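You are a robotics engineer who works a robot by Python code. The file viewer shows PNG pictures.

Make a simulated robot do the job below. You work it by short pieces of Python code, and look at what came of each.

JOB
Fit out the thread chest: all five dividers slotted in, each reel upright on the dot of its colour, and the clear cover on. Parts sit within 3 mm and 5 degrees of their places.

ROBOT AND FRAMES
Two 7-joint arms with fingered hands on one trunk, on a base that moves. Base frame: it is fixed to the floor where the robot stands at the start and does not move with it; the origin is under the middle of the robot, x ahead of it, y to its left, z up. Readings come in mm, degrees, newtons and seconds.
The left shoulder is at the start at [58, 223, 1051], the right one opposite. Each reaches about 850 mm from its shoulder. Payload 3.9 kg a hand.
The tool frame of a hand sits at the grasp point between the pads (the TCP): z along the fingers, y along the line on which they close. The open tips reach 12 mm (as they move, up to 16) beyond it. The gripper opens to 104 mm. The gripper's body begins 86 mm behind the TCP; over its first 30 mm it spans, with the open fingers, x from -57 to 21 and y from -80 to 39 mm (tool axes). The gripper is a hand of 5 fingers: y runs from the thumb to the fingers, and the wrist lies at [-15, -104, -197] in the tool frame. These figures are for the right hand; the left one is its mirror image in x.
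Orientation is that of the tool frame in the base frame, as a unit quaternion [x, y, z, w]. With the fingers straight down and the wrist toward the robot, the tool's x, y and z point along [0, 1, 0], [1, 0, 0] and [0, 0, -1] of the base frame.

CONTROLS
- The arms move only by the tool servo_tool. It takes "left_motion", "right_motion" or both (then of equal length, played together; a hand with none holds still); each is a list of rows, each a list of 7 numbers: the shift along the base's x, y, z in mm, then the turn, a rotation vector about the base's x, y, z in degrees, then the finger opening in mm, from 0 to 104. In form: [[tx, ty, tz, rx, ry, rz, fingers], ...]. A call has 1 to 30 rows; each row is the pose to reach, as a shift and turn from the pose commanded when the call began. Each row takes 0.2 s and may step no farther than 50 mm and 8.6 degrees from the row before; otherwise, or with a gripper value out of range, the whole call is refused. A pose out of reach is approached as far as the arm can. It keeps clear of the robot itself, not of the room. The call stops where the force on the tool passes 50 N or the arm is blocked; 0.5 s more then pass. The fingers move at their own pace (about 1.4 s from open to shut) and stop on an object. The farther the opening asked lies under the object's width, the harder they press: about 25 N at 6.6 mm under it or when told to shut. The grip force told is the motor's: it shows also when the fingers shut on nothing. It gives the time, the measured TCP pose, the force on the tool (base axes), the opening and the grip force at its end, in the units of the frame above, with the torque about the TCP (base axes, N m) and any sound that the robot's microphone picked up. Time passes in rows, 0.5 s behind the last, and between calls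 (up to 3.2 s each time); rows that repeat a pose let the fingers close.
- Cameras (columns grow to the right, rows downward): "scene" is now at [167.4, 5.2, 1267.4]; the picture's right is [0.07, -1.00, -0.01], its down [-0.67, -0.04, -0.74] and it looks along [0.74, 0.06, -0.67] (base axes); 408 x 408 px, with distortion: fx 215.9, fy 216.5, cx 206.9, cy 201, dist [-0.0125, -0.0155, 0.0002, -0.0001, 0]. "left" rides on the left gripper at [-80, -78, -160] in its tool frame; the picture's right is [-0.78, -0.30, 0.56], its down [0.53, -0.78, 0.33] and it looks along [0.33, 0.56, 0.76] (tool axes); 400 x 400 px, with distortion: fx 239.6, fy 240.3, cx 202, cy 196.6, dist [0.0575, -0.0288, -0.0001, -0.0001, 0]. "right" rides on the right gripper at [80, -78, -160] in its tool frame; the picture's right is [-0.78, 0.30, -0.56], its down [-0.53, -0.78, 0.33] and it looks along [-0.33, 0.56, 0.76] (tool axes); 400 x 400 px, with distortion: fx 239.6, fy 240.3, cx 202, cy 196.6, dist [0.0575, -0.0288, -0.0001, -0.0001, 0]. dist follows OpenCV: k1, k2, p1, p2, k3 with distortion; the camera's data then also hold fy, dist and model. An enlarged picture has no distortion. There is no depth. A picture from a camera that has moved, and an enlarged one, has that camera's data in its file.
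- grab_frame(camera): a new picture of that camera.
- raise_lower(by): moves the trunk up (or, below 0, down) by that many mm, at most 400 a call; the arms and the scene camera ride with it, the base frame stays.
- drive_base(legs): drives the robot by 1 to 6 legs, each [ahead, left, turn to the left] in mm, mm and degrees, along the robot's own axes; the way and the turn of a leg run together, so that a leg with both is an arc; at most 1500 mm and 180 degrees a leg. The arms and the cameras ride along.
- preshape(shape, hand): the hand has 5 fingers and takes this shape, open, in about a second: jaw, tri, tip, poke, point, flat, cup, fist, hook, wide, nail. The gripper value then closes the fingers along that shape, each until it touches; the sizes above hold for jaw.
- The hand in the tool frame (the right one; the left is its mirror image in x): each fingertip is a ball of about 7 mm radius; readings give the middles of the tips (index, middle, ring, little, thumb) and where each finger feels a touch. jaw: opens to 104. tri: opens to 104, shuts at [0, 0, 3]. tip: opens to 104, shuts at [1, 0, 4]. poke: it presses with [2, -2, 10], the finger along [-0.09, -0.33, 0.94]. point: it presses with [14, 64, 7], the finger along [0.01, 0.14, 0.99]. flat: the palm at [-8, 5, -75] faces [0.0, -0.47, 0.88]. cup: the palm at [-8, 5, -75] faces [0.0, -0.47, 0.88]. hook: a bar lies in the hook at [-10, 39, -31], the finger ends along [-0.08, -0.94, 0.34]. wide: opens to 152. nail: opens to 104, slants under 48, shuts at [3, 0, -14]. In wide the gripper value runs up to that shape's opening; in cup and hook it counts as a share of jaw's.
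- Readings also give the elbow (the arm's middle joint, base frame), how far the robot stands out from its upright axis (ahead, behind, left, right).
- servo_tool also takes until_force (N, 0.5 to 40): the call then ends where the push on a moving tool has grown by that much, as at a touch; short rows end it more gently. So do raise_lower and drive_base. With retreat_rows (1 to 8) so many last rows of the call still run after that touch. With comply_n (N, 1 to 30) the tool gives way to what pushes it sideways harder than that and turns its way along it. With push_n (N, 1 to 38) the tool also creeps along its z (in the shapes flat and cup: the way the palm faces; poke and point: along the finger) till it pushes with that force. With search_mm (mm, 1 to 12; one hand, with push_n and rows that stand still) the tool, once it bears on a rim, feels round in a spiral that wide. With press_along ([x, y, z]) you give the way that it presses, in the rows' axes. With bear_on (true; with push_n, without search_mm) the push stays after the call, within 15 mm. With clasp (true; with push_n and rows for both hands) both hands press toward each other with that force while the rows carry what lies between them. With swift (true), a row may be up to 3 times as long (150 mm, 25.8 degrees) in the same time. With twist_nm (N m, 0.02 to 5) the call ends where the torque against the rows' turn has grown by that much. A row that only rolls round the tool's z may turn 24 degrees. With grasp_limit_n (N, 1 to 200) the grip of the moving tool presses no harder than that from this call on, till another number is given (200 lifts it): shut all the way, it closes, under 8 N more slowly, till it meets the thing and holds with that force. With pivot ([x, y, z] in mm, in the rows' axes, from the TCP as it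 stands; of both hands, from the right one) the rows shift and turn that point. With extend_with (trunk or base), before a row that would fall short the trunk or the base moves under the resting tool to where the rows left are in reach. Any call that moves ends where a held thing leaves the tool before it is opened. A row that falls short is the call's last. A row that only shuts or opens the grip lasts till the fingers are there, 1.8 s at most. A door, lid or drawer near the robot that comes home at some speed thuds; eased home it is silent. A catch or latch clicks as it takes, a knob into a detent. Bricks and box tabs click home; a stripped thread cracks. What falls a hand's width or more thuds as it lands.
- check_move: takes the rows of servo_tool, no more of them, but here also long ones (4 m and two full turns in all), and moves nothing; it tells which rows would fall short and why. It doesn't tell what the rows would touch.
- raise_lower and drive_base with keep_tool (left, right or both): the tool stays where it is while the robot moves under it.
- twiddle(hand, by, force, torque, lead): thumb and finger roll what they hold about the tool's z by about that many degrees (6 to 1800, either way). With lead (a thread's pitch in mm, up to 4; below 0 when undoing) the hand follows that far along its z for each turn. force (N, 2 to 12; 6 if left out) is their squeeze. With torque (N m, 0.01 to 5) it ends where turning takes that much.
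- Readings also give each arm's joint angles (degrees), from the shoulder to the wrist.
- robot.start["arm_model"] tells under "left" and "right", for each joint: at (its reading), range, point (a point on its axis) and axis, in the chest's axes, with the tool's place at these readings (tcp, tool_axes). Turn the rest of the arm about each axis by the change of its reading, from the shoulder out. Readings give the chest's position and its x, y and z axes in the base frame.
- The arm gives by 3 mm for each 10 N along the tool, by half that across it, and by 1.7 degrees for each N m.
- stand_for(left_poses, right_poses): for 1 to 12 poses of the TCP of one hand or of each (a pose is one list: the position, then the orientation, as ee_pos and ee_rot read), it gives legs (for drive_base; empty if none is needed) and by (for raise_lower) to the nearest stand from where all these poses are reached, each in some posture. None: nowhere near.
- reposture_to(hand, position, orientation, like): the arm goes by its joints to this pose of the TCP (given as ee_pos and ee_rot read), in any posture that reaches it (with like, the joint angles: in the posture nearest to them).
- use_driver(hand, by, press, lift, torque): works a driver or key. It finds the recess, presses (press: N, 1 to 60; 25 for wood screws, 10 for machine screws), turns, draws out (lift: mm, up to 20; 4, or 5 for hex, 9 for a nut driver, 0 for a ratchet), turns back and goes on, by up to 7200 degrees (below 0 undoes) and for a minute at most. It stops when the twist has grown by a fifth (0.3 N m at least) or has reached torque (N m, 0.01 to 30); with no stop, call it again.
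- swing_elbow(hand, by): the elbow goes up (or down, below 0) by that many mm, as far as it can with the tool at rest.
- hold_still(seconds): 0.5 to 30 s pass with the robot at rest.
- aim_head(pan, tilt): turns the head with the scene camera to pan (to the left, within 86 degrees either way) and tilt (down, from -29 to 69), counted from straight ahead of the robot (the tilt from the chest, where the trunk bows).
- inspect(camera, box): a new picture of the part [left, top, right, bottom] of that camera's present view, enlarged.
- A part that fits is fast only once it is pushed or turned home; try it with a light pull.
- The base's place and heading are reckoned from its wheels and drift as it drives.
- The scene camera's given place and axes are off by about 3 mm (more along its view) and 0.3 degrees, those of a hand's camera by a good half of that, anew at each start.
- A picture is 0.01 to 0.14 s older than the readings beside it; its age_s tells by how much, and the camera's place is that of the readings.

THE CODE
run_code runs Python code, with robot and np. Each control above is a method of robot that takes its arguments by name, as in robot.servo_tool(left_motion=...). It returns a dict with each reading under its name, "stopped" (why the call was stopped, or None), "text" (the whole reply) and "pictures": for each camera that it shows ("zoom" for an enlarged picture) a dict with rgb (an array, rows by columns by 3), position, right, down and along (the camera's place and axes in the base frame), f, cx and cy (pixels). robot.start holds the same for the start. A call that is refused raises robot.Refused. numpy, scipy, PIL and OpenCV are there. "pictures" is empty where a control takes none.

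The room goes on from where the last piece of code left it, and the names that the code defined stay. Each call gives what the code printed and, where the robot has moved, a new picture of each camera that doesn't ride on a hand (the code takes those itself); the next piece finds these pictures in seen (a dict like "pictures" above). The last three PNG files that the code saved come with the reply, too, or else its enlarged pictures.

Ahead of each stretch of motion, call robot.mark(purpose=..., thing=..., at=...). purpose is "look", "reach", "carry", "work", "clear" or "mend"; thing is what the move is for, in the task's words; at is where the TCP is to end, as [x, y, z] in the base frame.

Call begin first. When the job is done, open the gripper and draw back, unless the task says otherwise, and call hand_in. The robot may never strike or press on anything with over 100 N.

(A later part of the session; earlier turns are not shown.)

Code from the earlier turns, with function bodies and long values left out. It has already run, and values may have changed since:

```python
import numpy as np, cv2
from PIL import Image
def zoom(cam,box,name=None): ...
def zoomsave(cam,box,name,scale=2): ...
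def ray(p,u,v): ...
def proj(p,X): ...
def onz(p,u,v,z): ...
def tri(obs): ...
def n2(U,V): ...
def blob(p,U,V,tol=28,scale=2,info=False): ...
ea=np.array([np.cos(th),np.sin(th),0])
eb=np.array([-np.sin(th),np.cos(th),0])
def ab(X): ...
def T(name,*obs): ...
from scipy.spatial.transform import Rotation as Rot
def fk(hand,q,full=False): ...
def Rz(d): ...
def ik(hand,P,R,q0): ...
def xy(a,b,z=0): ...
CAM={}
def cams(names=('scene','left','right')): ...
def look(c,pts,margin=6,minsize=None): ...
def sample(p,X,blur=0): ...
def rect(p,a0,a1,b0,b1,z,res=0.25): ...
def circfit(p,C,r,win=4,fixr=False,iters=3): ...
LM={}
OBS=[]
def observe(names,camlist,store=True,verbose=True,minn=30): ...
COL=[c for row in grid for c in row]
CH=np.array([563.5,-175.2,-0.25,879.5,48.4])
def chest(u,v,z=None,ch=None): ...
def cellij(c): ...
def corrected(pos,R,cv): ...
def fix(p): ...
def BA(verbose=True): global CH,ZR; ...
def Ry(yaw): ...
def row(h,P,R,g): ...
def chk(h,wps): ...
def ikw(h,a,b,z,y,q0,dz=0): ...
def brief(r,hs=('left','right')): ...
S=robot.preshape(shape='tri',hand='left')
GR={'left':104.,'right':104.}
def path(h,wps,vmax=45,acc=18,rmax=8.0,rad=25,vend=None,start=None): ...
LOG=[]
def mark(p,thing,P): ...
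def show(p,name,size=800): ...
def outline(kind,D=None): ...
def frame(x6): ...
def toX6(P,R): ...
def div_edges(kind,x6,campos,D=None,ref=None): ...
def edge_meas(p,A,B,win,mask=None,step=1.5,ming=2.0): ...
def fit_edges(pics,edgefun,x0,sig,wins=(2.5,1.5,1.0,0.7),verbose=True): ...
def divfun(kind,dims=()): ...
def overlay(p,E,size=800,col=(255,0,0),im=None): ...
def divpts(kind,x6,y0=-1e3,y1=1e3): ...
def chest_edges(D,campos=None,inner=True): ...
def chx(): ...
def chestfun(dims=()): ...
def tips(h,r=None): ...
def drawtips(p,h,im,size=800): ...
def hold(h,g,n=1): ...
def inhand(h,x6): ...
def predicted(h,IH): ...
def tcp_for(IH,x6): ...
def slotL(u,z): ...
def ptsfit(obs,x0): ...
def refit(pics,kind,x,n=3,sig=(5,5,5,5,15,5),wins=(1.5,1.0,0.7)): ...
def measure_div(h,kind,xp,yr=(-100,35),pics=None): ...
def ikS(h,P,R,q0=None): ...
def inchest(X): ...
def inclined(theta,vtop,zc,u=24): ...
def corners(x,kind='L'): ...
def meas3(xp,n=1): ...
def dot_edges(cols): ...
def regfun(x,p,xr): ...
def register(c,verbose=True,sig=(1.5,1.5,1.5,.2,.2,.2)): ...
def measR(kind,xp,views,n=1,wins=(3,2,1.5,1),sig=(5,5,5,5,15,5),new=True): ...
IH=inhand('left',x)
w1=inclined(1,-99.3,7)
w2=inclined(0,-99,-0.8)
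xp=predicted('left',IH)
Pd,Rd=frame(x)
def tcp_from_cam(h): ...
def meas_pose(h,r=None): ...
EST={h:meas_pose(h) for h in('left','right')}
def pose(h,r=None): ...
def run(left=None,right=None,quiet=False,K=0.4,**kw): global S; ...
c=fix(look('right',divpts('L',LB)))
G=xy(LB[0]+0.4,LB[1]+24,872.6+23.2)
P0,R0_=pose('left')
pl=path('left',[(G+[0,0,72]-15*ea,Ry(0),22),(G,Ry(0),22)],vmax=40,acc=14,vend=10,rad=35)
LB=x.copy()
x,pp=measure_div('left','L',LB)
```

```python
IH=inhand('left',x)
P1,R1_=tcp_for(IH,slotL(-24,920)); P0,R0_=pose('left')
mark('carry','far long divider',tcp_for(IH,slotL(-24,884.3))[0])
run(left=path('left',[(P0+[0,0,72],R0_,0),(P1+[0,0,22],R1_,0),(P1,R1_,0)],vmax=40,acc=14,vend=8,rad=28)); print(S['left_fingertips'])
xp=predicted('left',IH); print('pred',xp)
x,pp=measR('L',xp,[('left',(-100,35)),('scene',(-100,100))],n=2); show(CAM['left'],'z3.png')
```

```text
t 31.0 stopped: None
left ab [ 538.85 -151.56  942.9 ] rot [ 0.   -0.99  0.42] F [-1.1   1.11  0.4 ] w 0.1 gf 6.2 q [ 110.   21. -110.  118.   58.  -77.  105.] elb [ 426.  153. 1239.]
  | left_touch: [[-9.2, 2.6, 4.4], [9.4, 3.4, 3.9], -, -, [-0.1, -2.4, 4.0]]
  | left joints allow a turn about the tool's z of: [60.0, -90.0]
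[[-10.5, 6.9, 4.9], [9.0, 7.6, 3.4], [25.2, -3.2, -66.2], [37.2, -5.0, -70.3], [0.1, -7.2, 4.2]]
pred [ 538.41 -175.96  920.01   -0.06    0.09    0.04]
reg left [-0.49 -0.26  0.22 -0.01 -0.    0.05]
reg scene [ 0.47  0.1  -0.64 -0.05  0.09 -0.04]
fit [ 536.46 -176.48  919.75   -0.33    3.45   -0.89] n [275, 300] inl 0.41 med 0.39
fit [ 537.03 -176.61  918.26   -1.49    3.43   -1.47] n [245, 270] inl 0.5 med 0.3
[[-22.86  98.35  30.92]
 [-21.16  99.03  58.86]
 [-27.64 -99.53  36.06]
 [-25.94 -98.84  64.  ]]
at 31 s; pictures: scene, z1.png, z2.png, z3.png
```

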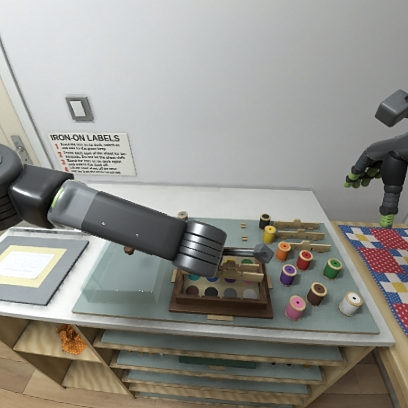

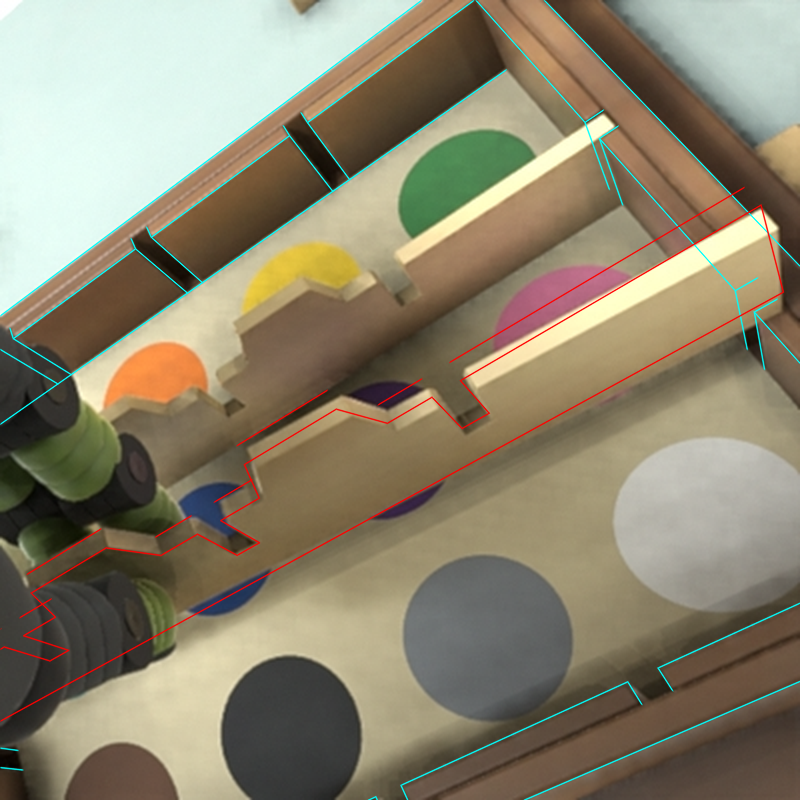

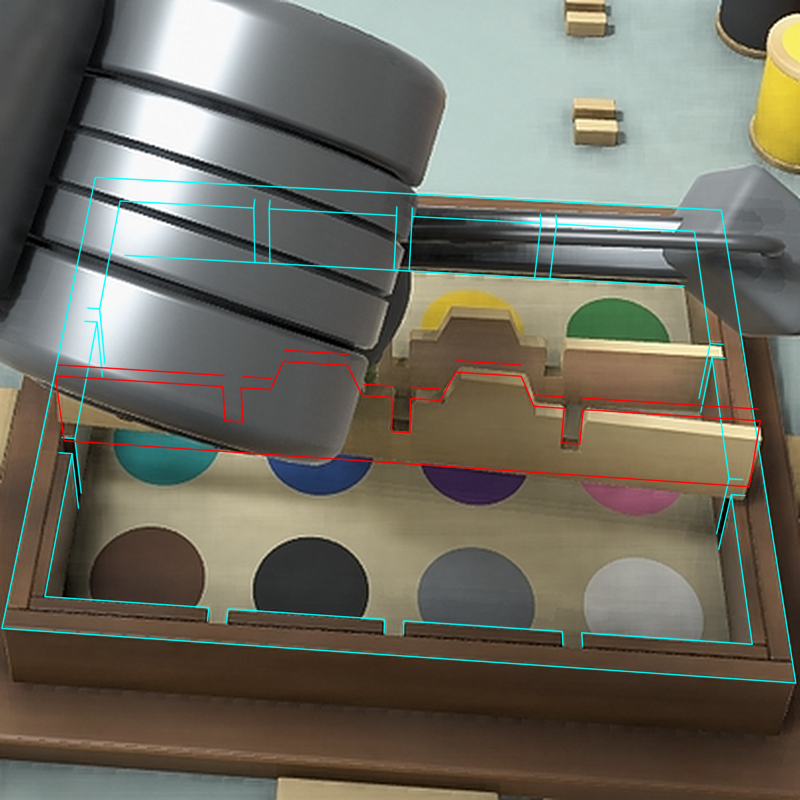

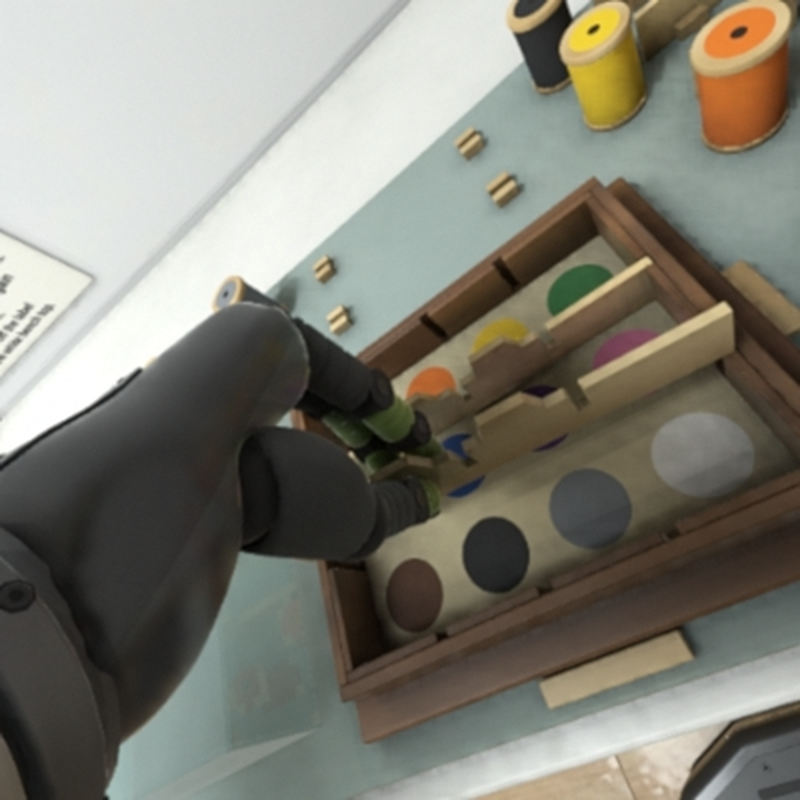

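```python
def grad(p):
    if '_g' not in p:
        im=cv2.GaussianBlur(p['rgb'].astype(np.float32),(0,0),0.8)
        p['_g']=(cv2.Sobel(im,cv2.CV_32F,1,0)/8,cv2.Sobel(im,cv2.CV_32F,0,1)/8)
    return p['_g']
def score(pics,fun,x):
    tot=0
    for p in pics:
        gx,gy=grad(p); E=fun(x,p,x); W=gx.shape[0]
        L=np.linalg.norm(E[:,1]-E[:,0],axis=1); n=np.maximum((L/1.5).astype(int),1); idx=np.repeat(np.arange(len(E)),n)
        fr=np.concatenate([(np.arange(k)+.5)/k for k in n]); ua,ub=proj(p,E[:,0]),proj(p,E[:,1])
        d=(ub-ua)[idx]; d/=np.linalg.norm(d,axis=1)[:,None]+1e-9
        uv=proj(p,E[idx,0]+(E[idx,1]-E[idx,0])*fr[:,None]).astype(np.float32)
        a=cv2.remap(gx,uv[None,:,0],uv[None,:,1],cv2.INTER_LINEAR)[0]; b=cv2.remap(gy,uv[None,:,0],uv[None,:,1],cv2.INTER_LINEAR)[0]
        g=np.linalg.norm(-a*d[:,1:2]+b*d[:,0:1],axis=1); tot+=np.sqrt(np.minimum(g,40)).sum()
    return tot
def multifit(pics,kind,xp,pivot,spread=(2,5,2.5),n=1500,top=5):
    rng=np.random.default_rng(1); P,R=frame(xp); fun=divfun(kind); C=[]
    for i in range(n):
        dR=R@Rot.from_euler('xyz',rng.normal(size=3)*spread,degrees=True).as_matrix()@R.T
        x=toX6(pivot+dR@(P-pivot)+rng.normal(size=3)*0.8,dR@R); C.append((score(pics,fun,x),x))
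    C.sort(key=lambda c:-c[0]); out=[]
    for s,x in C[:top]:
        for k in range(2): x=fit_edges(pics,fun,x,(5,5,5,5,15,5),wins=(1.5,1.0,0.7),verbose=False)
        out.append((score(pics,fun,x),x))
    out.sort(key=lambda c:-c[0])
    for s,x in out[:3]: print(round(float(s)),x)
    return out[0][1]
def showfit(pics,kind,x):
    for i,p in enumerate(pics[:3]):
        im=overlay(p,chestfun()(chx(),p,chx()),col=(0,255,255)); Image.fromarray(overlay(p,divfun(kind)(x,p,x),im=im)).save(f'z{i+1}.png')
    print(corners(x,kind))
import time; t0=time.time()
x=multifit(pp,'L',xp,pose('left')[0]-[0,0,3.5]); showfit(pp,'L',x); print(time.time()-t0)
```

```text
3211 [ 537.96 -175.75  918.23    1.68    0.77   -2.26]
3204 [ 538.   -175.76  918.17    1.66    0.77   -2.27]
3197 [ 537.98 -175.76  918.2     1.66    0.77   -2.27]
[[-20.37  99.15  36.36]
 [-20.03  98.31  64.35]
 [-28.26 -98.61  30.56]
 [-27.92 -99.45  58.54]]
14.984355926513672
at 31 s; pictures: z1.png, z2.png
```

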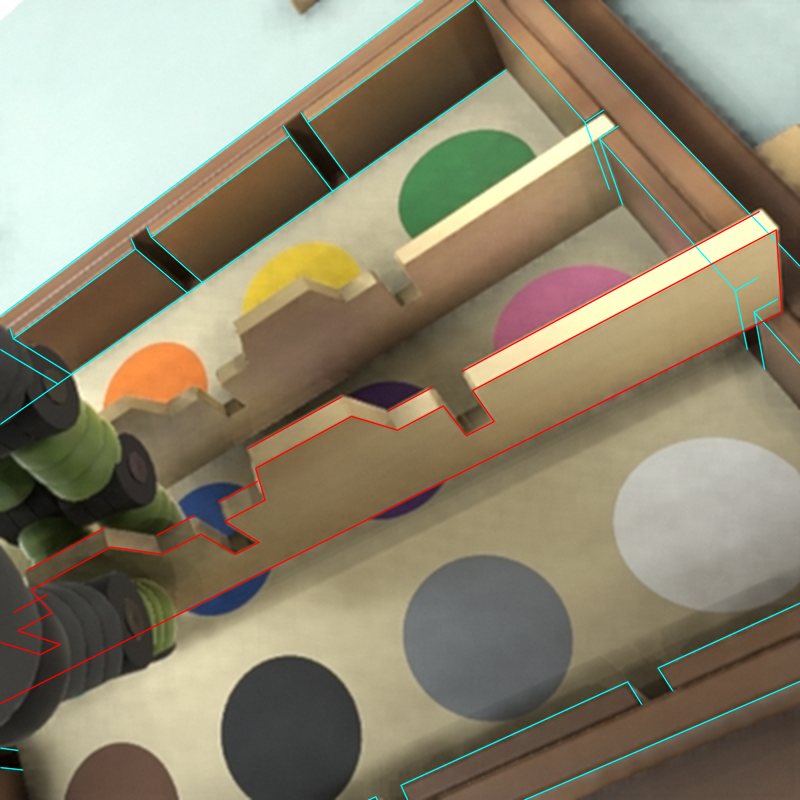

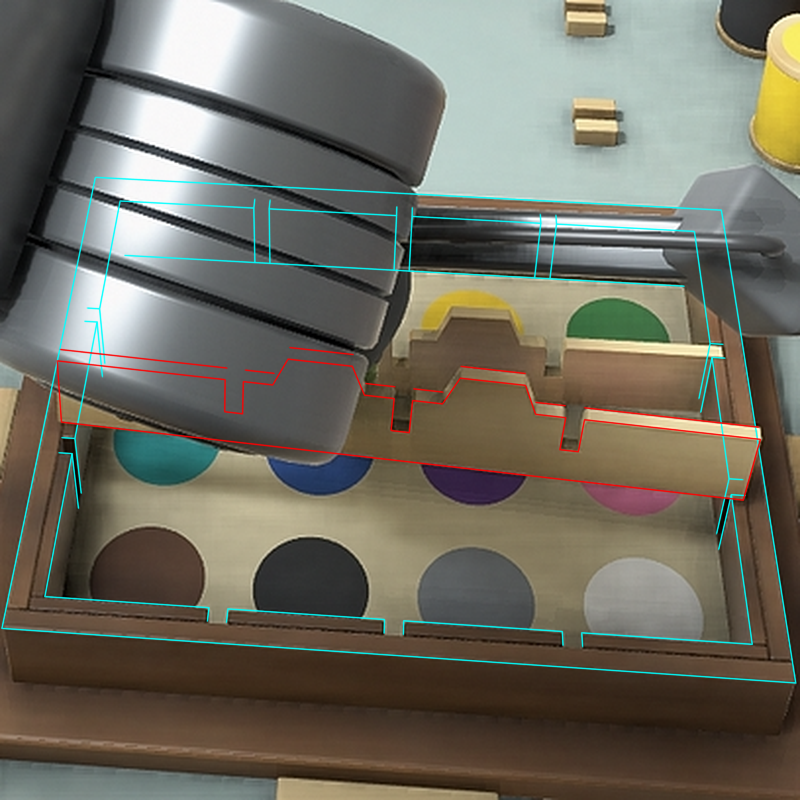

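```python
IH=inhand('left',x)
P1,R1_=tcp_for(IH,slotL(-24,915))
run(left=path('left',[(P1,R1_,0)],vmax=10,rmax=2,acc=8),K=0)
xp=predicted('left',IH); print('pred',xp)
x,pp=measR('L',xp,[('left',(-100,35)),('scene',(-100,100))],n=1,wins=(2,1.5,1))
```

```text
t 31.7 stopped: None
left ab [ 536.86 -152.47  938.7 ] rot [-1.3  -1.92  2.74] F [-0.44 -0.06 -0.3 ] w 0.1 gf 6.3 q [ 109.   21. -110.  119.   56.  -78.  109.] elb [ 427.  151. 1230.]
  | left_touch: [[-8.8, 1.9, 5.0], [8.9, 3.7, 4.3], -, -, [0.1, -2.1, 4.7]]
  | left joints allow a turn about the tool's z of: [60.0, -90.0]
pred [ 538.28 -176.02  915.      0.      0.      0.  ]
reg left [ 0.   -0.25  0.63 -0.04 -0.03 -0.04]
reg scene [ 0.46  0.1  -0.71 -0.09  0.15 -0.07]
fit [ 538.39 -176.12  915.33    0.49   -0.26    0.05] n [312, 327] inl 0.79 med 0.17
fit [ 538.57 -176.2   915.07    0.39   -0.27   -0.02] n [314, 321] inl 0.8 med 0.16
[[-23.67  98.82  30.99]
 [-23.8   98.63  58.99]
 [-23.76 -99.17  29.63]
 [-23.89 -99.37  57.63]]
at 32 s; pictures: scene, z1.png, z2.png
```

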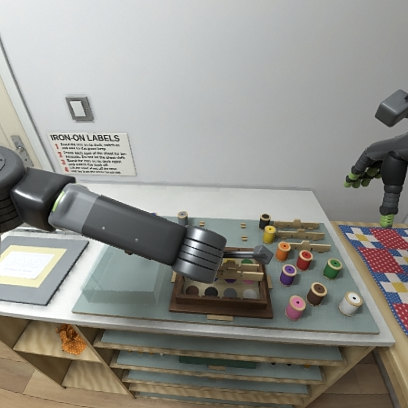

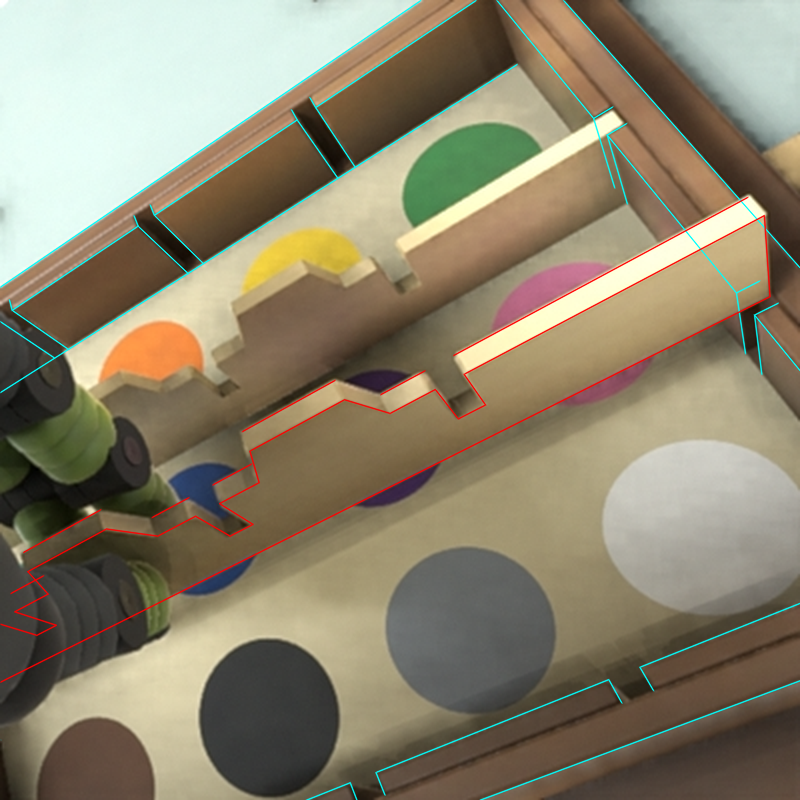

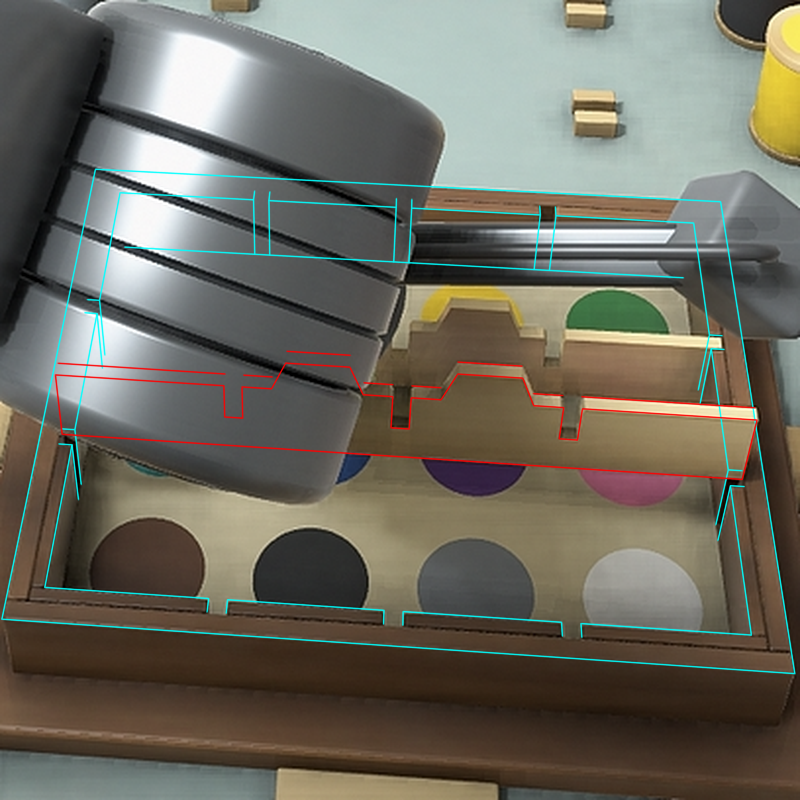

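```python
IH=inhand('left',x)
P1,R1_=tcp_for(IH,slotL(-24,906.5))
run(left=path('left',[(P1,R1_,0)],vmax=5,rmax=2,acc=3),K=0,until_force=4)
xp=predicted('left',IH); print('pred',xp)
x,pp=measR('L',xp,[('left',(-100,35)),('scene',(-100,100))],n=1,wins=(2,1.5,1))
```

```text
t 32.7 stopped: None
left ab [ 538.03 -150.55  931.2 ] rot [-1.62 -1.87  2.74] F [-0.12  0.57 -0.1 ] w 0.1 gf 6.3 q [ 107.   20. -112.  119.   54.  -77.  110.] elb [ 427.  153. 1233.]
  | left_touch: [[-8.7, 1.3, 4.7], [9.5, 2.8, 3.5], -, -, [-0.9, -1.7, 4.0]]
  | left joints allow a turn about the tool's z of: [60.0, -80.0]
pred [ 538.28 -176.02  906.5     0.      0.      0.  ]
reg left [ 0.96 -0.32 -0.27 -0.04 -0.09  0.01]
reg scene [ 0.66  0.   -0.91 -0.09  0.11 -0.08]
fit [ 538.24 -175.7   907.41    0.26   -0.45   -0.07] n [312, 319] inl 0.82 med 0.15
fit [ 538.27 -175.72  907.38    0.19   -0.48   -0.11] n [306, 311] inl 0.82 med 0.17
[[-23.81  99.3   22.95]
 [-24.04  99.2   50.95]
 [-24.21 -98.7   22.29]
 [-24.45 -98.8   50.28]]
at 33 s; pictures: scene, z1.png, z2.png
```

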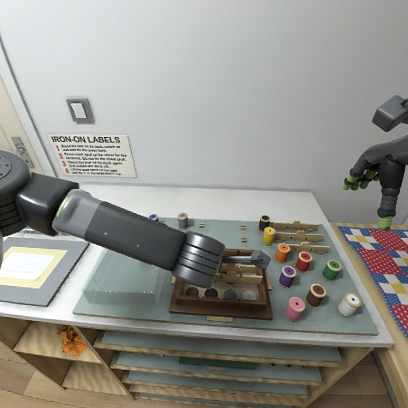

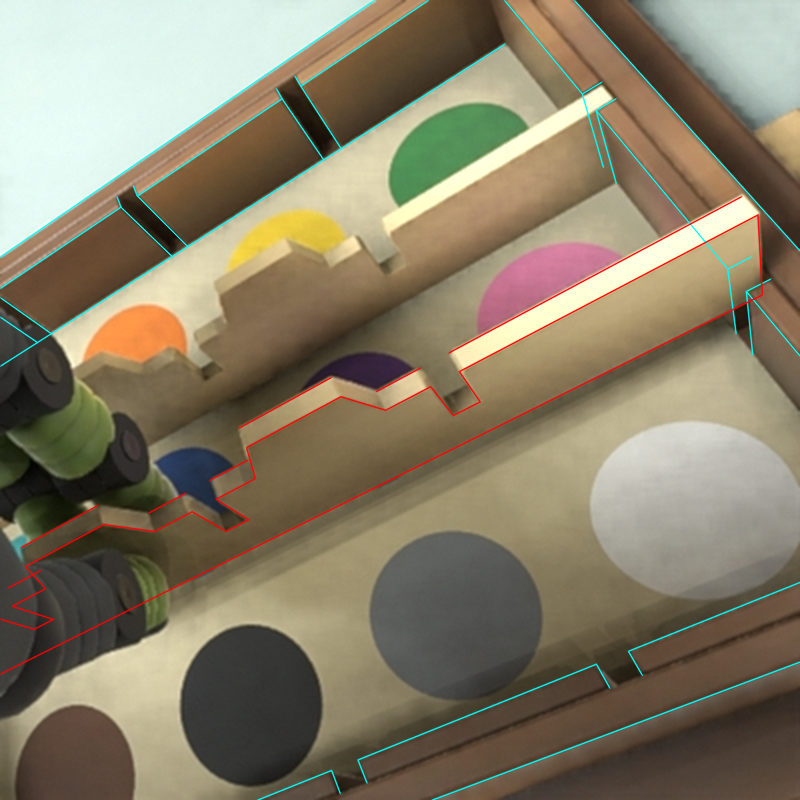

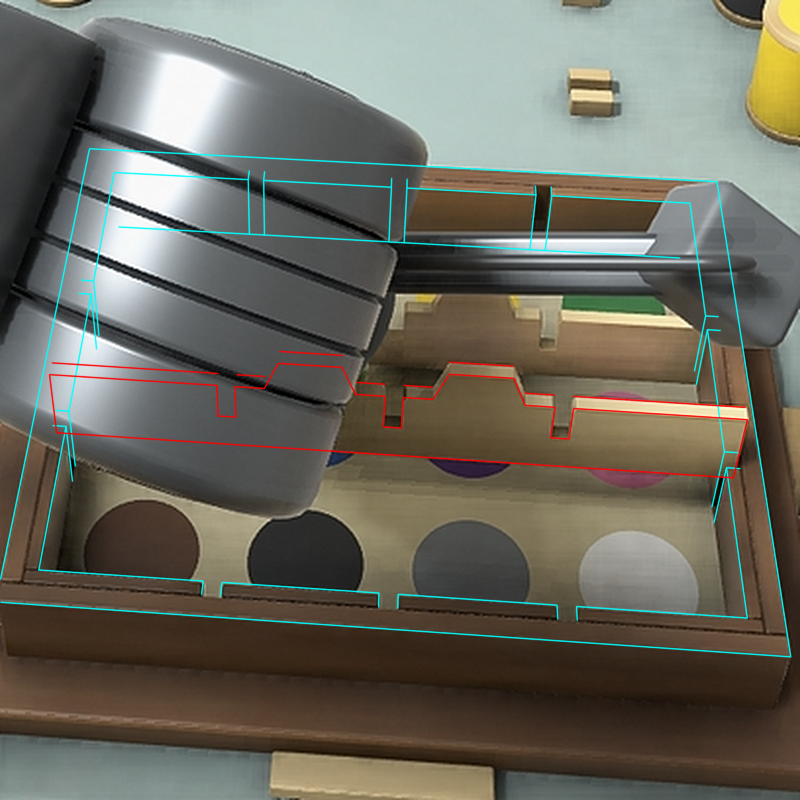

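```python
IH=inhand('left',x)
P1,R1_=tcp_for(IH,slotL(-24,883.8))
run(left=path('left',[(P1,R1_,0)],vmax=8,rmax=2,acc=5),K=0.2,until_force=4)
xp=predicted('left',IH); print('pred',xp)
x,pp=measR('L',xp,[('left',(-100,35)),('scene',(-100,100))],n=1,wins=(2,1.5,1))
```

```text
t 34.0 stopped: None
left ab [ 537.02 -150.73  907.5 ] rot [-2.09 -1.22  2.74] F [0.6  0.22 1.9 ] w 0.1 gf 6.2 q [ 104.   20. -113.  118.   51.  -76.  111.] elb [ 434.  149. 1214.]
  | left_touch: [[-8.6, 2.8, 4.0], [8.6, 3.1, 4.4], -, -, [0.3, -2.3, 4.1]]
  | left joints allow a turn about the tool's z of: [60.0, -90.0]
pred [ 538.16 -175.94  883.98    0.01   -0.03   -0.01]
reg left [ 0.78 -0.33  0.54 -0.15 -0.1  -0.01]
reg scene [ 0.64  0.07 -0.95 -0.09  0.08 -0.01]
fit [ 537.93 -175.79  884.27    0.36   -0.11    0.15] n [302, 343] inl 0.78 med 0.14
fit [ 537.86 -175.71  884.41    0.5    -0.1     0.23] n [295, 338] inl 0.79 med 0.12
[[-24.8   99.31   0.51]
 [-24.85  99.06  28.51]
 [-24.03 -98.69  -1.23]
 [-24.08 -98.93  26.77]]
at 34 s; pictures: scene, z1.png, z2.png
```

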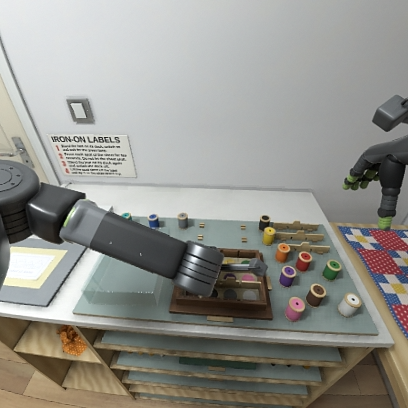

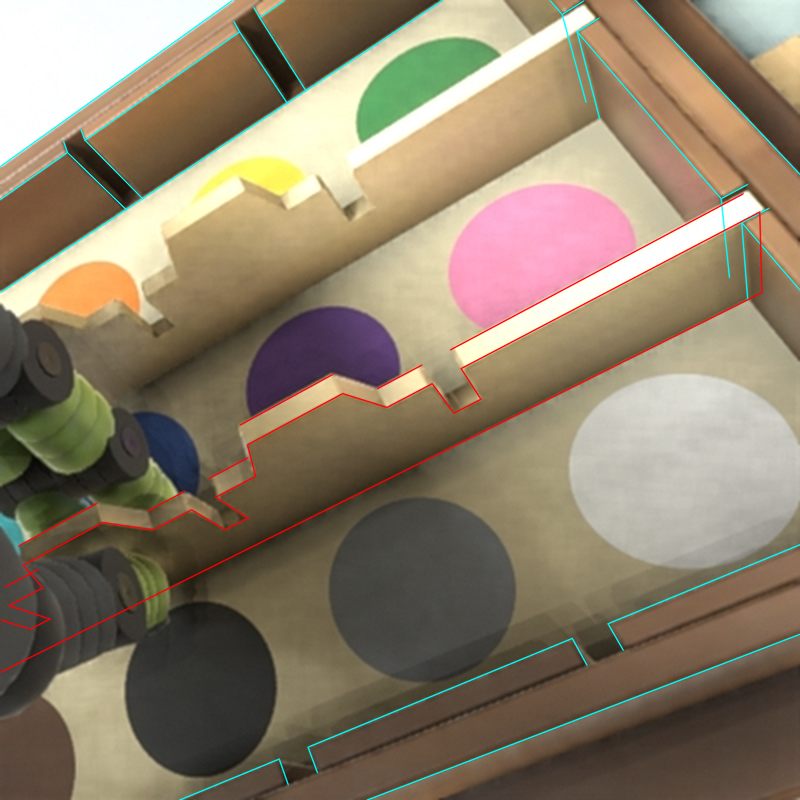

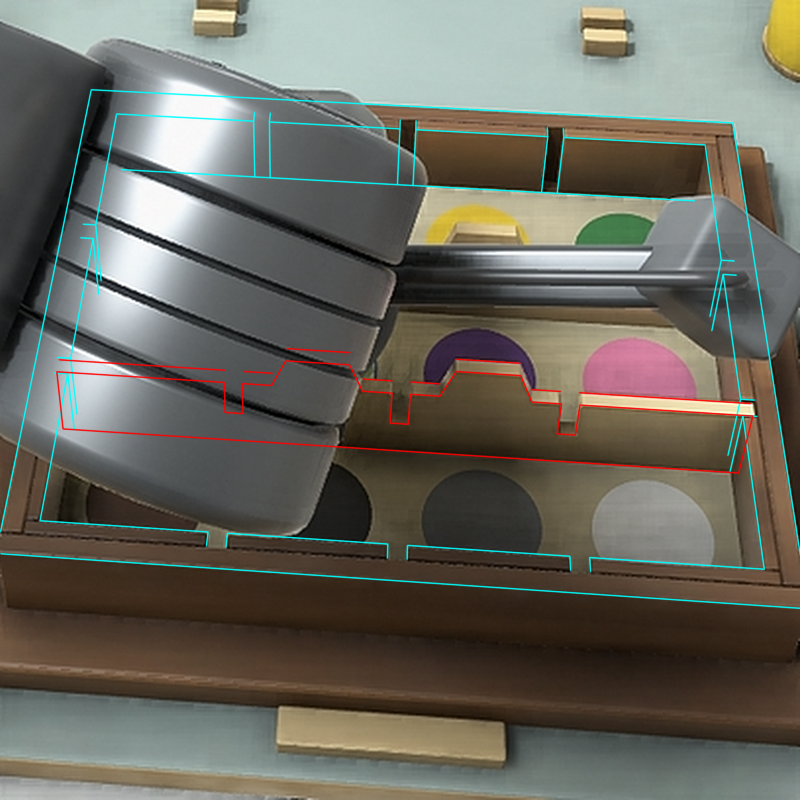

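```python
SA=np.array([683.5,-427.8,872.6,0,0,0]); SB=SA+[50,0,0,0,0,0]; SC=SA+[100,0,0,0,0,0]
cams(('right',)); SD=[]
for s in (SA,SB,SC):
    c=fix(look('right',divpts('S',s))); SD.append(fit_edges([c],divfun('S'),s,[3,3,.05,.01,.01,.3],wins=(3,2,1.5,1,.7)))
SA,SB,SC=SD
P0,R0_=pose('left')
mark('clear','far long divider',P0+[0,0,50])
run(left=[(P0,R0_,8),(P0+[0,0,1],R0_,16),(P0+[0,0,12],R0_,16),(P0+[0,0,36],R0_,16)],quiet=True,grasp_limit_n=6)
mark('reach','near short divider',xy(SA[0],SA[1],897))
S=robot.preshape(shape='tri',hand='right'); GR['right']=104
pL=path('left',[(P0+[0,0,95]+30*eb,Ry(-5),30),(xy(735,150,1005),Ry(-30),55)],vmax=45,acc=18,rad=40)
pR=path('right',[(xy(SA[0]-5,SA[1]-5,1030),Ry(0),16),(xy(SA[0],SA[1]-5,960),Ry(0),16)],vmax=40,acc=14)
print(len(pL),len(pR)); run(left=pL,right=pR); print(S['right_fingertips'])
cams(); show(CAM['right'],'z1.png')
P,R=pose('right'); zs=fix(look('scene',[P+R@np.array(v) for v in [(0,-90,-110),(0,70,-110),(0,0,80),(0,-90,60)]],4)); show(zs,'z2.png')
show(look('scene',[chest(-85,110,912),chest(85,-110,912),chest(-85,-110,884),chest(85,110,912)],2),'z3.png')
```

```text
fit [ 682.39 -426.38  872.6    -0.     -0.      0.14] n [326] inl 0.93 med 0.06
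fit [ 732.41 -426.24  872.6    -0.     -0.      0.14] n [346] inl 0.95 med 0.05
fit [ 782.44 -426.16  872.6    -0.     -0.      0.15] n [351] inl 0.83 med 0.06
11 9
t 40.6 stopped: None
left ab [ 734.   150.2 1004.5] rot [ -0.07   0.09 -30.15] F [-0.31  0.32  0.6 ] w 53.5 gf 0.1 q [ 103.   48. -100.   65.  108.  -55.  -17.] elb [ 357.  282. 1198.]
right ab [ 679.84 -429.65  961.8 ] rot [ 0.09  0.07 -0.06] F [0.86 0.34 0.1 ] w 15.7 gf 0.2 q [  81.   52.  -73.   97. -123.   72. -134.] elb [ 342. -640. 1119.]
  | left joints allow a turn about the tool's z of: [40.0, -130.0]
  | right joints allow a turn about the tool's z of: [140.0, -20.0]
[[9.7, 15.1, 3.7], [-9.3, 14.9, 4.6], [-25.9, -7.9, -56.5], [-36.8, -8.3, -61.5], [0.2, -16.2, 3.1]]
at 41 s; pictures: scene, z1.png, z2.png, z3.png
```

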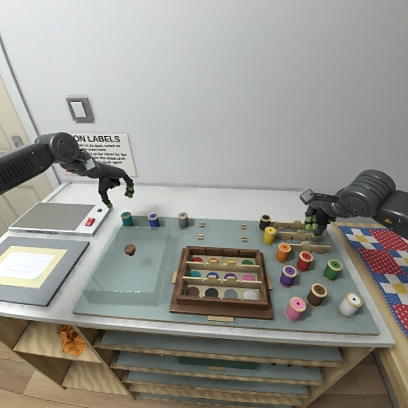

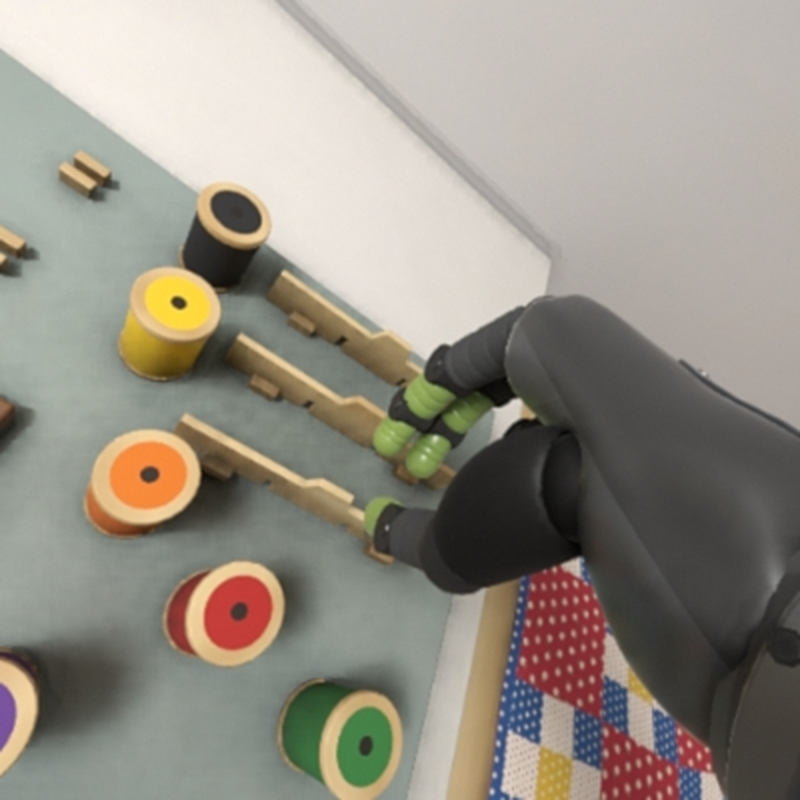

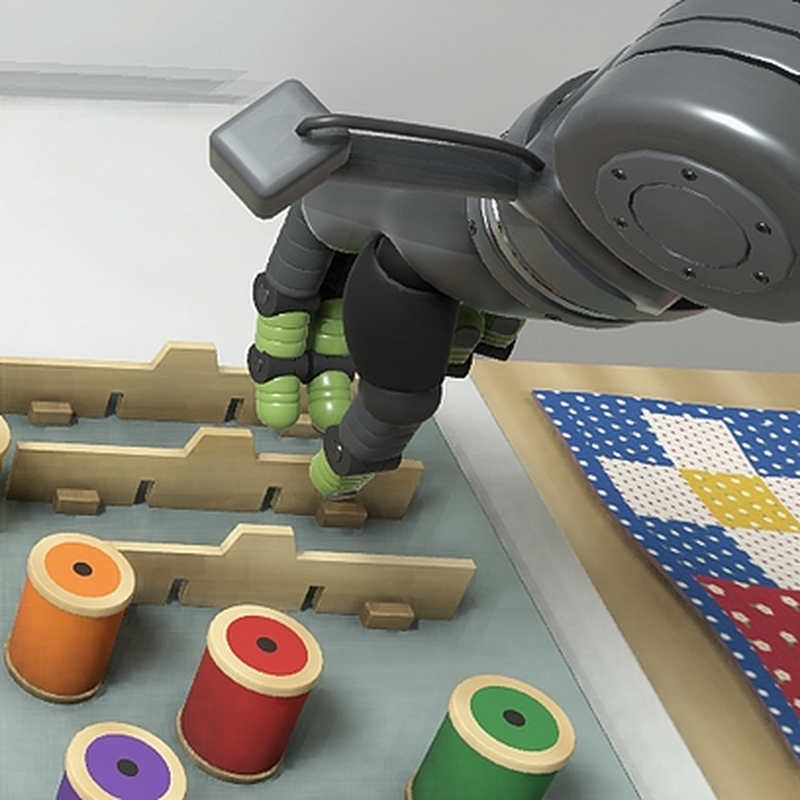

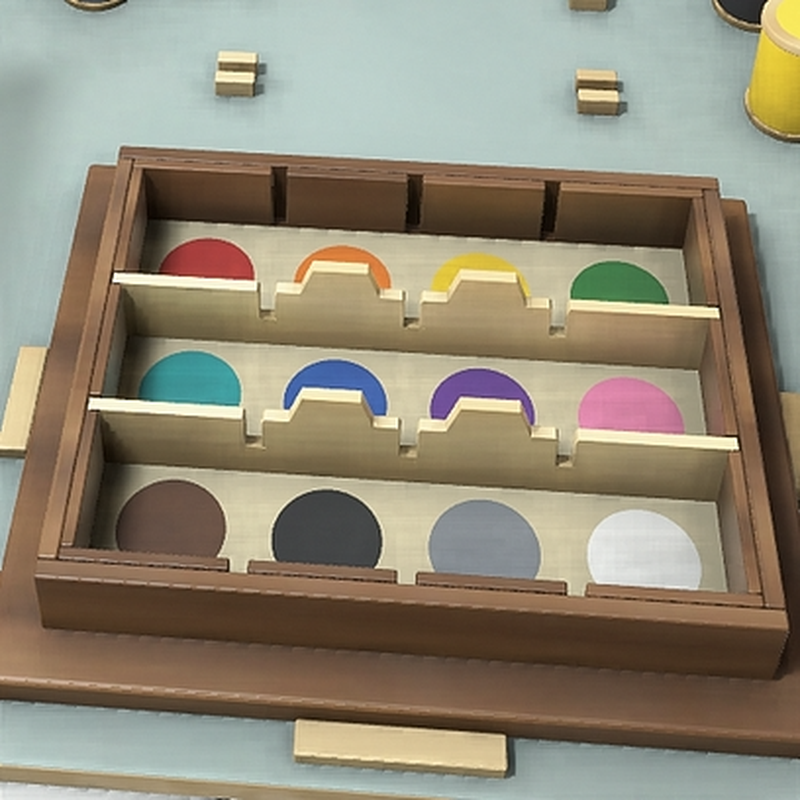

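```python
observe(['r_black','r_yellow','r_orange','r_red','r_green'],['right'],verbose=False); observe(['r_black','r_yellow','r_orange','r_red','r_green','r_purple','r_pink','r_brown','r_white','r_teal','r_blue','r_grey','d_brown','d_black','d_grey','d_teal','d_pink'],['scene'],verbose=False); observe(['r_teal','r_blue','r_grey'],['left']); BA()
cr=fix(CAM['right']); P,R=pose('right')
def T8(name,*obs):
    X,e=tri([(p,*((np.array([U,V])+.5)*p['rgb'].shape[0]/800-.5)) for p,U,V in obs]); print(name,'tool',R.T@(X-P),e); return X
T8('thumb dip',(cr,383,527),(zs,341,452));T8('thumb mid',(cr,445,553),(zs,402,395));T8('index dip',(cr,398,403),(zs,257,364));T8('index pip',(cr,437,360),(zs,262,296));T8('thumb base',(cr,555,490),(zs,408,262))
f=register('scene')
for u in (24,-24):
    x0=slotL(u,884.3); z=f(look('scene',divpts('L',x0))); xx=fit_edges([z],divfun('L'),x0,[1,2,.1,.01,1,.3],wins=(1.5,1,.7)); print(corners(xx))
SD=[]
for s in (SA,SB,SC):
    c=fix(look('right',divpts('S',s))); d=fix(look('scene',divpts('S',s))); SD.append(fit_edges([c,d],divfun('S'),s,[3,3,1,.01,.01,.3],wins=(2,1.5,1,.7)))
SA,SB,SC=SD
for c in COL: print(c,ab(LM['r_'+c]))
```

```text
left r_teal [761.36 157.85 922.44] 12.39 72
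left r_blue [760.65  62.83 922.45] 12.39 72
left r_grey [772.87 -36.31 922.46] 12.4 72
scene [ 0.93 -3.08  1.7  -0.01  0.03  0.14]
left [ 1.02 -0.63 -3.09  0.01  0.04 -0.02]
right [-1.94  3.25  0.37  0.33  0.05  0.09]
CH [ 562.59 -176.11    0.09  885.22   47.96] sd [0.38 0.51 0.06 0.86 0.04] ZR 923.04 res mean/max 0.08 2.5 r_teal scene
thumb dip tool [  5.39 -24.08 -13.68] [0.94, 0.94]
thumb mid tool [  0.57 -34.27 -47.34] [1.6, 1.6]
index dip tool [13.88 28.27 -5.05] [0.27, 0.27]
index pip tool [ 12.21  44.21 -22.8 ] [0.32, 0.32]
thumb base tool [ 10.15 -28.45 -93.48] [1.51, 1.51]
reg scene [ 0.79  0.08 -1.09  0.01 -0.04  0.01]
fit [ 586.71 -176.21  884.3    -0.     -0.17    0.07] n [434] inl 0.89 med 0.06
[[ 24.15  98.86  -0.92]
 [ 24.07  98.86  27.08]
 [ 24.09 -99.14  -0.92]
 [ 24.   -99.14  27.08]]
fit [ 538.5  -176.17  884.31   -0.     -0.17    0.07] n [440] inl 0.87 med 0.07
[[-24.05  98.97  -0.91]
 [-24.14  98.98  27.09]
 [-24.13 -99.03  -0.91]
 [-24.21 -99.02  27.09]]
fit [ 684.54 -426.41  871.11   -0.     -0.      0.12] n [262, 301] inl 0.83 med 0.08
fit [ 735.43 -426.79  870.53   -0.      0.      0.07] n [300, 314] inl 0.77 med 0.11
fit [ 786.89 -427.    869.63   -0.      0.      0.04] n [281, 289] inl 0.74 med 0.18
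red [ 620.59 -405.02  923.03]
orange [ 649.44 -352.5   923.04]
yellow [ 716.95 -323.42  923.03]
green [ 596.75 -473.13  923.03]
teal [759.57 156.64 923.04]
blue [758.82  61.12 923.02]
purple [ 569.25 -348.96  923.03]
pink [ 481.68 -347.    923.03]
brown [ 519.53 -406.17  923.04]
black [ 777.93 -317.73  923.04]
grey [771.09 -38.48 923.05]
white [ 499.66 -478.31  923.04]
at 41 s; pictures: 426_zoom.png, 427_zoom.png, 428_zoom.png
```

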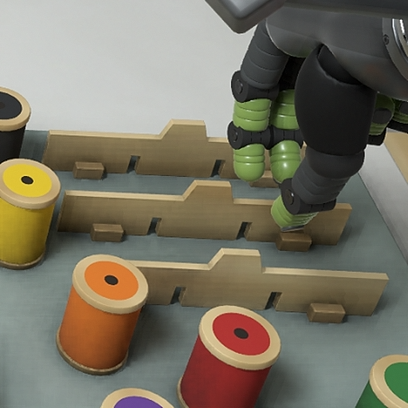

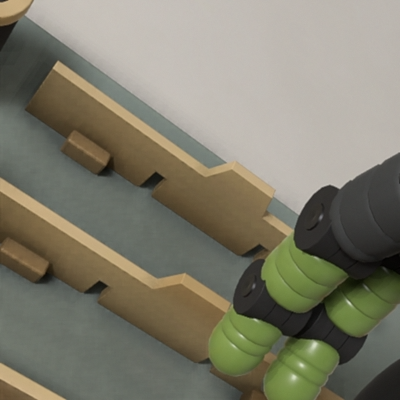

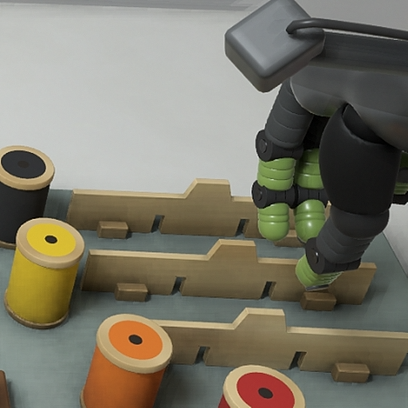

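```python
OBS=[o for o in OBS if not (o['cam']=='scene' and o['n'] in('r_teal','r_blue') and 12<o['t']<13)]
BA()
ZM=CH[3]-12.4; ZF=CH[3]-0.4
SD=[]
for s in (SA,SB,SC):
    s=s.copy(); s[2]=ZM; c=fix(look('right',divpts('S',s))); SD.append(fit_edges([c],divfun('S'),s,[4,3,.05,.01,.01,.3],wins=(3,2,1.5,1,.7)))
SA,SB,SC=SD
G=xy(SA[0]+0.3,SA[1],ZM+29)
mark('reach','near short divider',G)
run(right=path('right',[(G+[0,0,22],Ry(0),15),(G,Ry(0),15)],vmax=25,acc=12,vend=8,rad=8)); print(S['right_fingertips'])
cams(('right',)); z=fix(look('right',divpts('S',SA,-30,75))); x=fit_edges([z],divfun('S'),SA,[3,3,.3,.01,.01,.3],wins=(3,2,1.5,1,.7))
print(np.array([ab(t) for t in tips('right')[[0,1,4]]]))
Image.fromarray(drawtips(z,'right',overlay(z,divfun('S')(x,z,x)))).save('z1.png')
cams(('scene',)); show(look('scene',[G+[40,40,40],G-[40,40,40]],4),'z2.png')
```

```text
scene [ 0.93 -3.08  1.7  -0.01  0.02  0.14]
left [ 1.01 -0.61 -3.06  0.01  0.04 -0.02]
right [-1.96  3.24  0.37  0.33  0.05  0.08]
CH [ 562.58 -176.08    0.09  885.21   47.96] sd [0.38 0.51 0.06 0.86 0.04] ZR 923.03 res mean/max 0.08 2.49 r_teal scene
fit [ 683.96 -425.39  872.81    0.     -0.      0.2 ] n [266] inl 0.89 med 0.07
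fit [ 734.11 -425.09  872.82   -0.     -0.      0.14] n [322] inl 0.79 med 0.11
fit [ 784.44 -425.35  872.82   -0.      0.      0.17] n [290] inl 0.83 med 0.08
t 41.8 stopped: None
right ab [ 683.91 -424.79  901.4 ] rot [ 0.03  0.16 -0.06] F [ 0.73 -0.35  0.1 ] w 15.7 gf 0.0 q [  75.   50.  -76.   94. -128.   65. -131.] elb [ 347. -634. 1096.]
  | right joints allow a turn about the tool's z of: [140.0, -20.0]
[[9.7, 15.1, 3.7], [-9.3, 14.9, 4.6], [-25.9, -7.9, -56.5], [-36.8, -8.3, -61.5], [0.2, -16.2, 3.1]]
fit [ 685.16 -424.73  872.71    0.     -0.      0.18] n [147] inl 0.71 med 0.14
[[ 699.22 -415.45  897.93]
 [ 699.01 -434.45  897.03]
 [ 667.92 -424.94  898.56]]
at 42 s; pictures: scene, z1.png, z2.png
```

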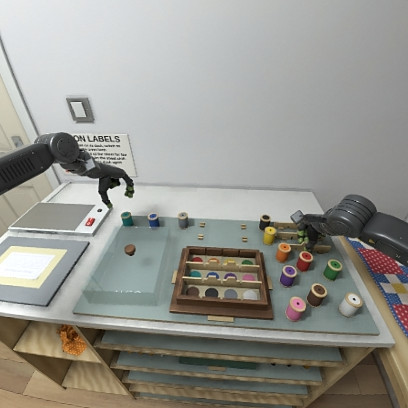

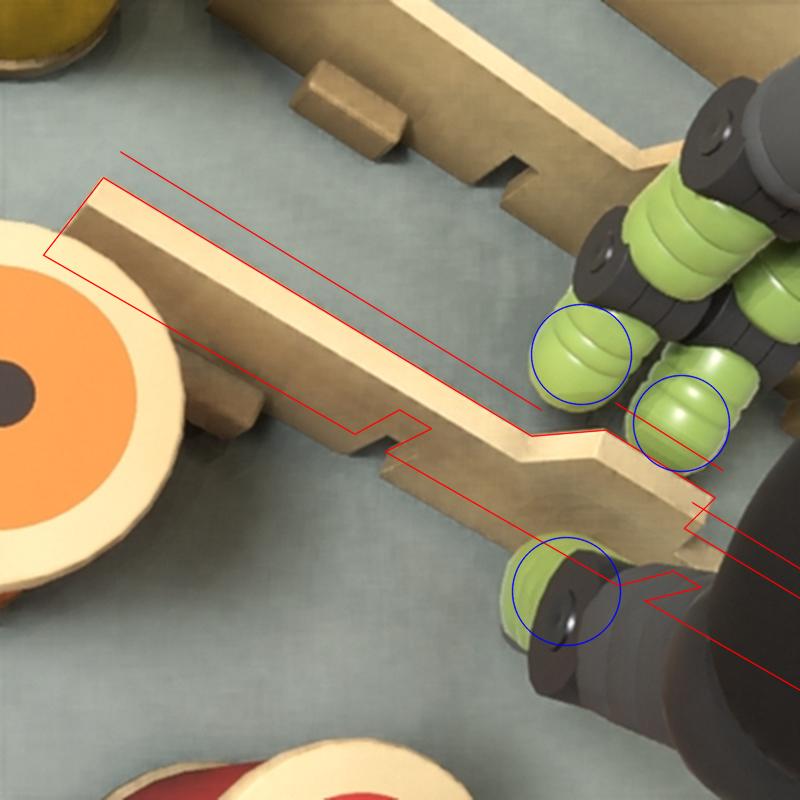

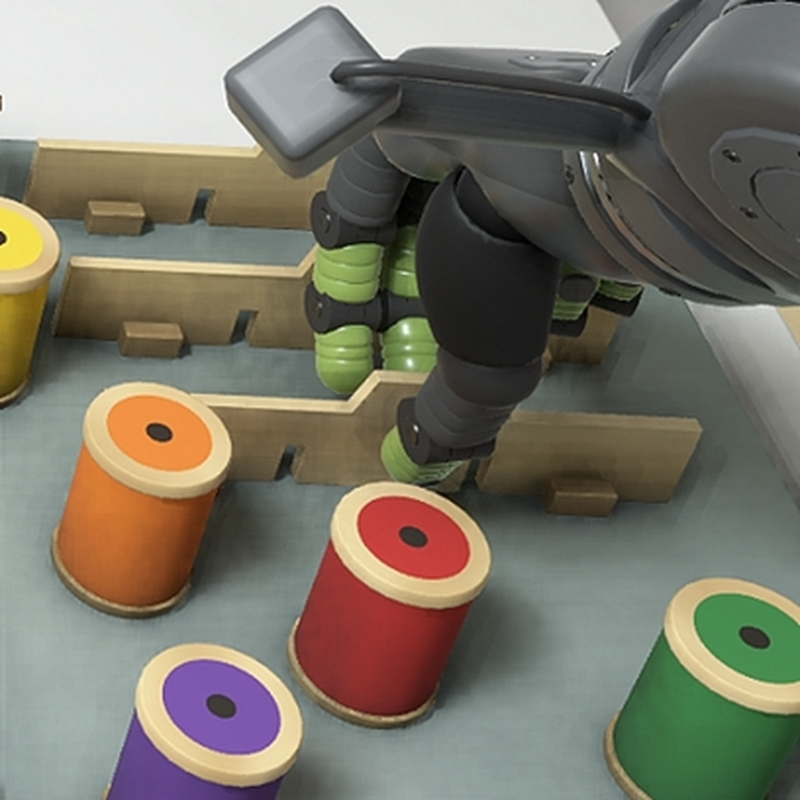

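```python
observe(['r_black','r_yellow','r_orange','r_red','r_green'],['right'])
for o in OBS:
    if o['cam']=='scene' and o['n'] in('r_teal','r_blue'): print(o['t'],o['n'],ab(o['X']),o['k'],round(o['r'],2))
nv=BA(); print(sorted({(o['cam'],o['t']) for o in OBS})); print(nv)
z=fix(look('right',divpts('S',SA,-30,75))); x=fit_edges([z],divfun('S'),SA-[3,0,0,0,0,0],[3,3,3,.01,.01,.3],wins=(1.5,1,.7,.7))
Image.fromarray(drawtips(z,'right',overlay(z,divfun('S')(x,z,x)))).save('z1.png')
print(ab(tcp_from_cam('right')),ab(pose('right')[0]))
```

```text
right r_black [ 779.31 -317.28  923.04] 12.45 72
right r_yellow [ 718.36 -322.83  923.02] 12.5 72
right r_orange [ 650.6  -351.89  923.04] 12.5 72
right r_red [ 621.51 -404.77  923.03] 12.57 72
2.0 r_teal [759.96 160.55 918.3 ] 72 11.95
2.0 r_blue [759.79  64.42 918.3 ] 72 11.98
5.1 r_teal [758.89 159.36 918.7 ] 72 12.43
5.1 r_blue [758.22  63.17 918.7 ] 72 12.47
40.6 r_teal [758.07 156.57 922.44] 34 12.92
40.6 r_blue [754.06  61.42 922.45] 72 12.38
scene [ 0.54 -3.15  1.71 -0.07  0.03  0.14]
left [ 1.14 -0.19 -2.7  -0.    0.05  0.01]
right [-1.16  2.63  0.81  0.24 -0.09  0.06]
CH [ 562.35 -175.81    0.07  884.65   47.98] sd [0.37 0.49 0.06 0.84 0.04] ZR 922.34 res mean/max 0.07 2.46 r_teal scene
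[('left', 2.0), ('left', 7.8), ('left', 12.3), ('left', 16.9), ('left', 40.6), ('right', 2.0), ('right', 16.9), ('right', 40.6), ('right', 41.8), ('scene', 2.0), ('scene', 5.1), ('scene', 7.8), ('scene', 12.3), ('scene', 40.6)]
[[-0.13  0.47 -0.05 -0.09 -0.03  0.02]
 [ 0.27 -0.32  0.25  0.02  0.01 -0.05]
 [-0.26  0.49 -0.07  0.01 -0.01 -0.02]
 [ 0.02 -0.58 -0.33  0.05  0.02  0.03]
 [ 0.14 -0.06  0.16  0.    0.01  0.01]
 [ 0.04 -0.09 -0.06  0.04  0.03  0.03]
 [ 0.07 -0.06 -0.12  0.05 -0.02 -0.04]
 [-1.07  0.93  0.27 -0.12 -0.03  0.03]
 [ 0.6  -0.41 -0.06  0.02  0.02 -0.02]
 [ 0.02  0.06 -0.18  0.   -0.    0.01]
 [-0.05 -0.05  0.08  0.    0.    0.  ]
 [ 0.02 -0.01  0.05 -0.    0.    0.  ]
 [ 0.01  0.    0.01  0.   -0.   -0.  ]
 [ 0.01 -0.03  0.04 -0.01 -0.   -0.01]]
fit [ 682.07 -425.04  871.83    0.     -0.      0.08] n [196] inl 0.9 med 0.03
[ 684.47 -424.18  900.6 ] [ 684.12 -425.15  901.65]
at 42 s; pictures: z1.png
```

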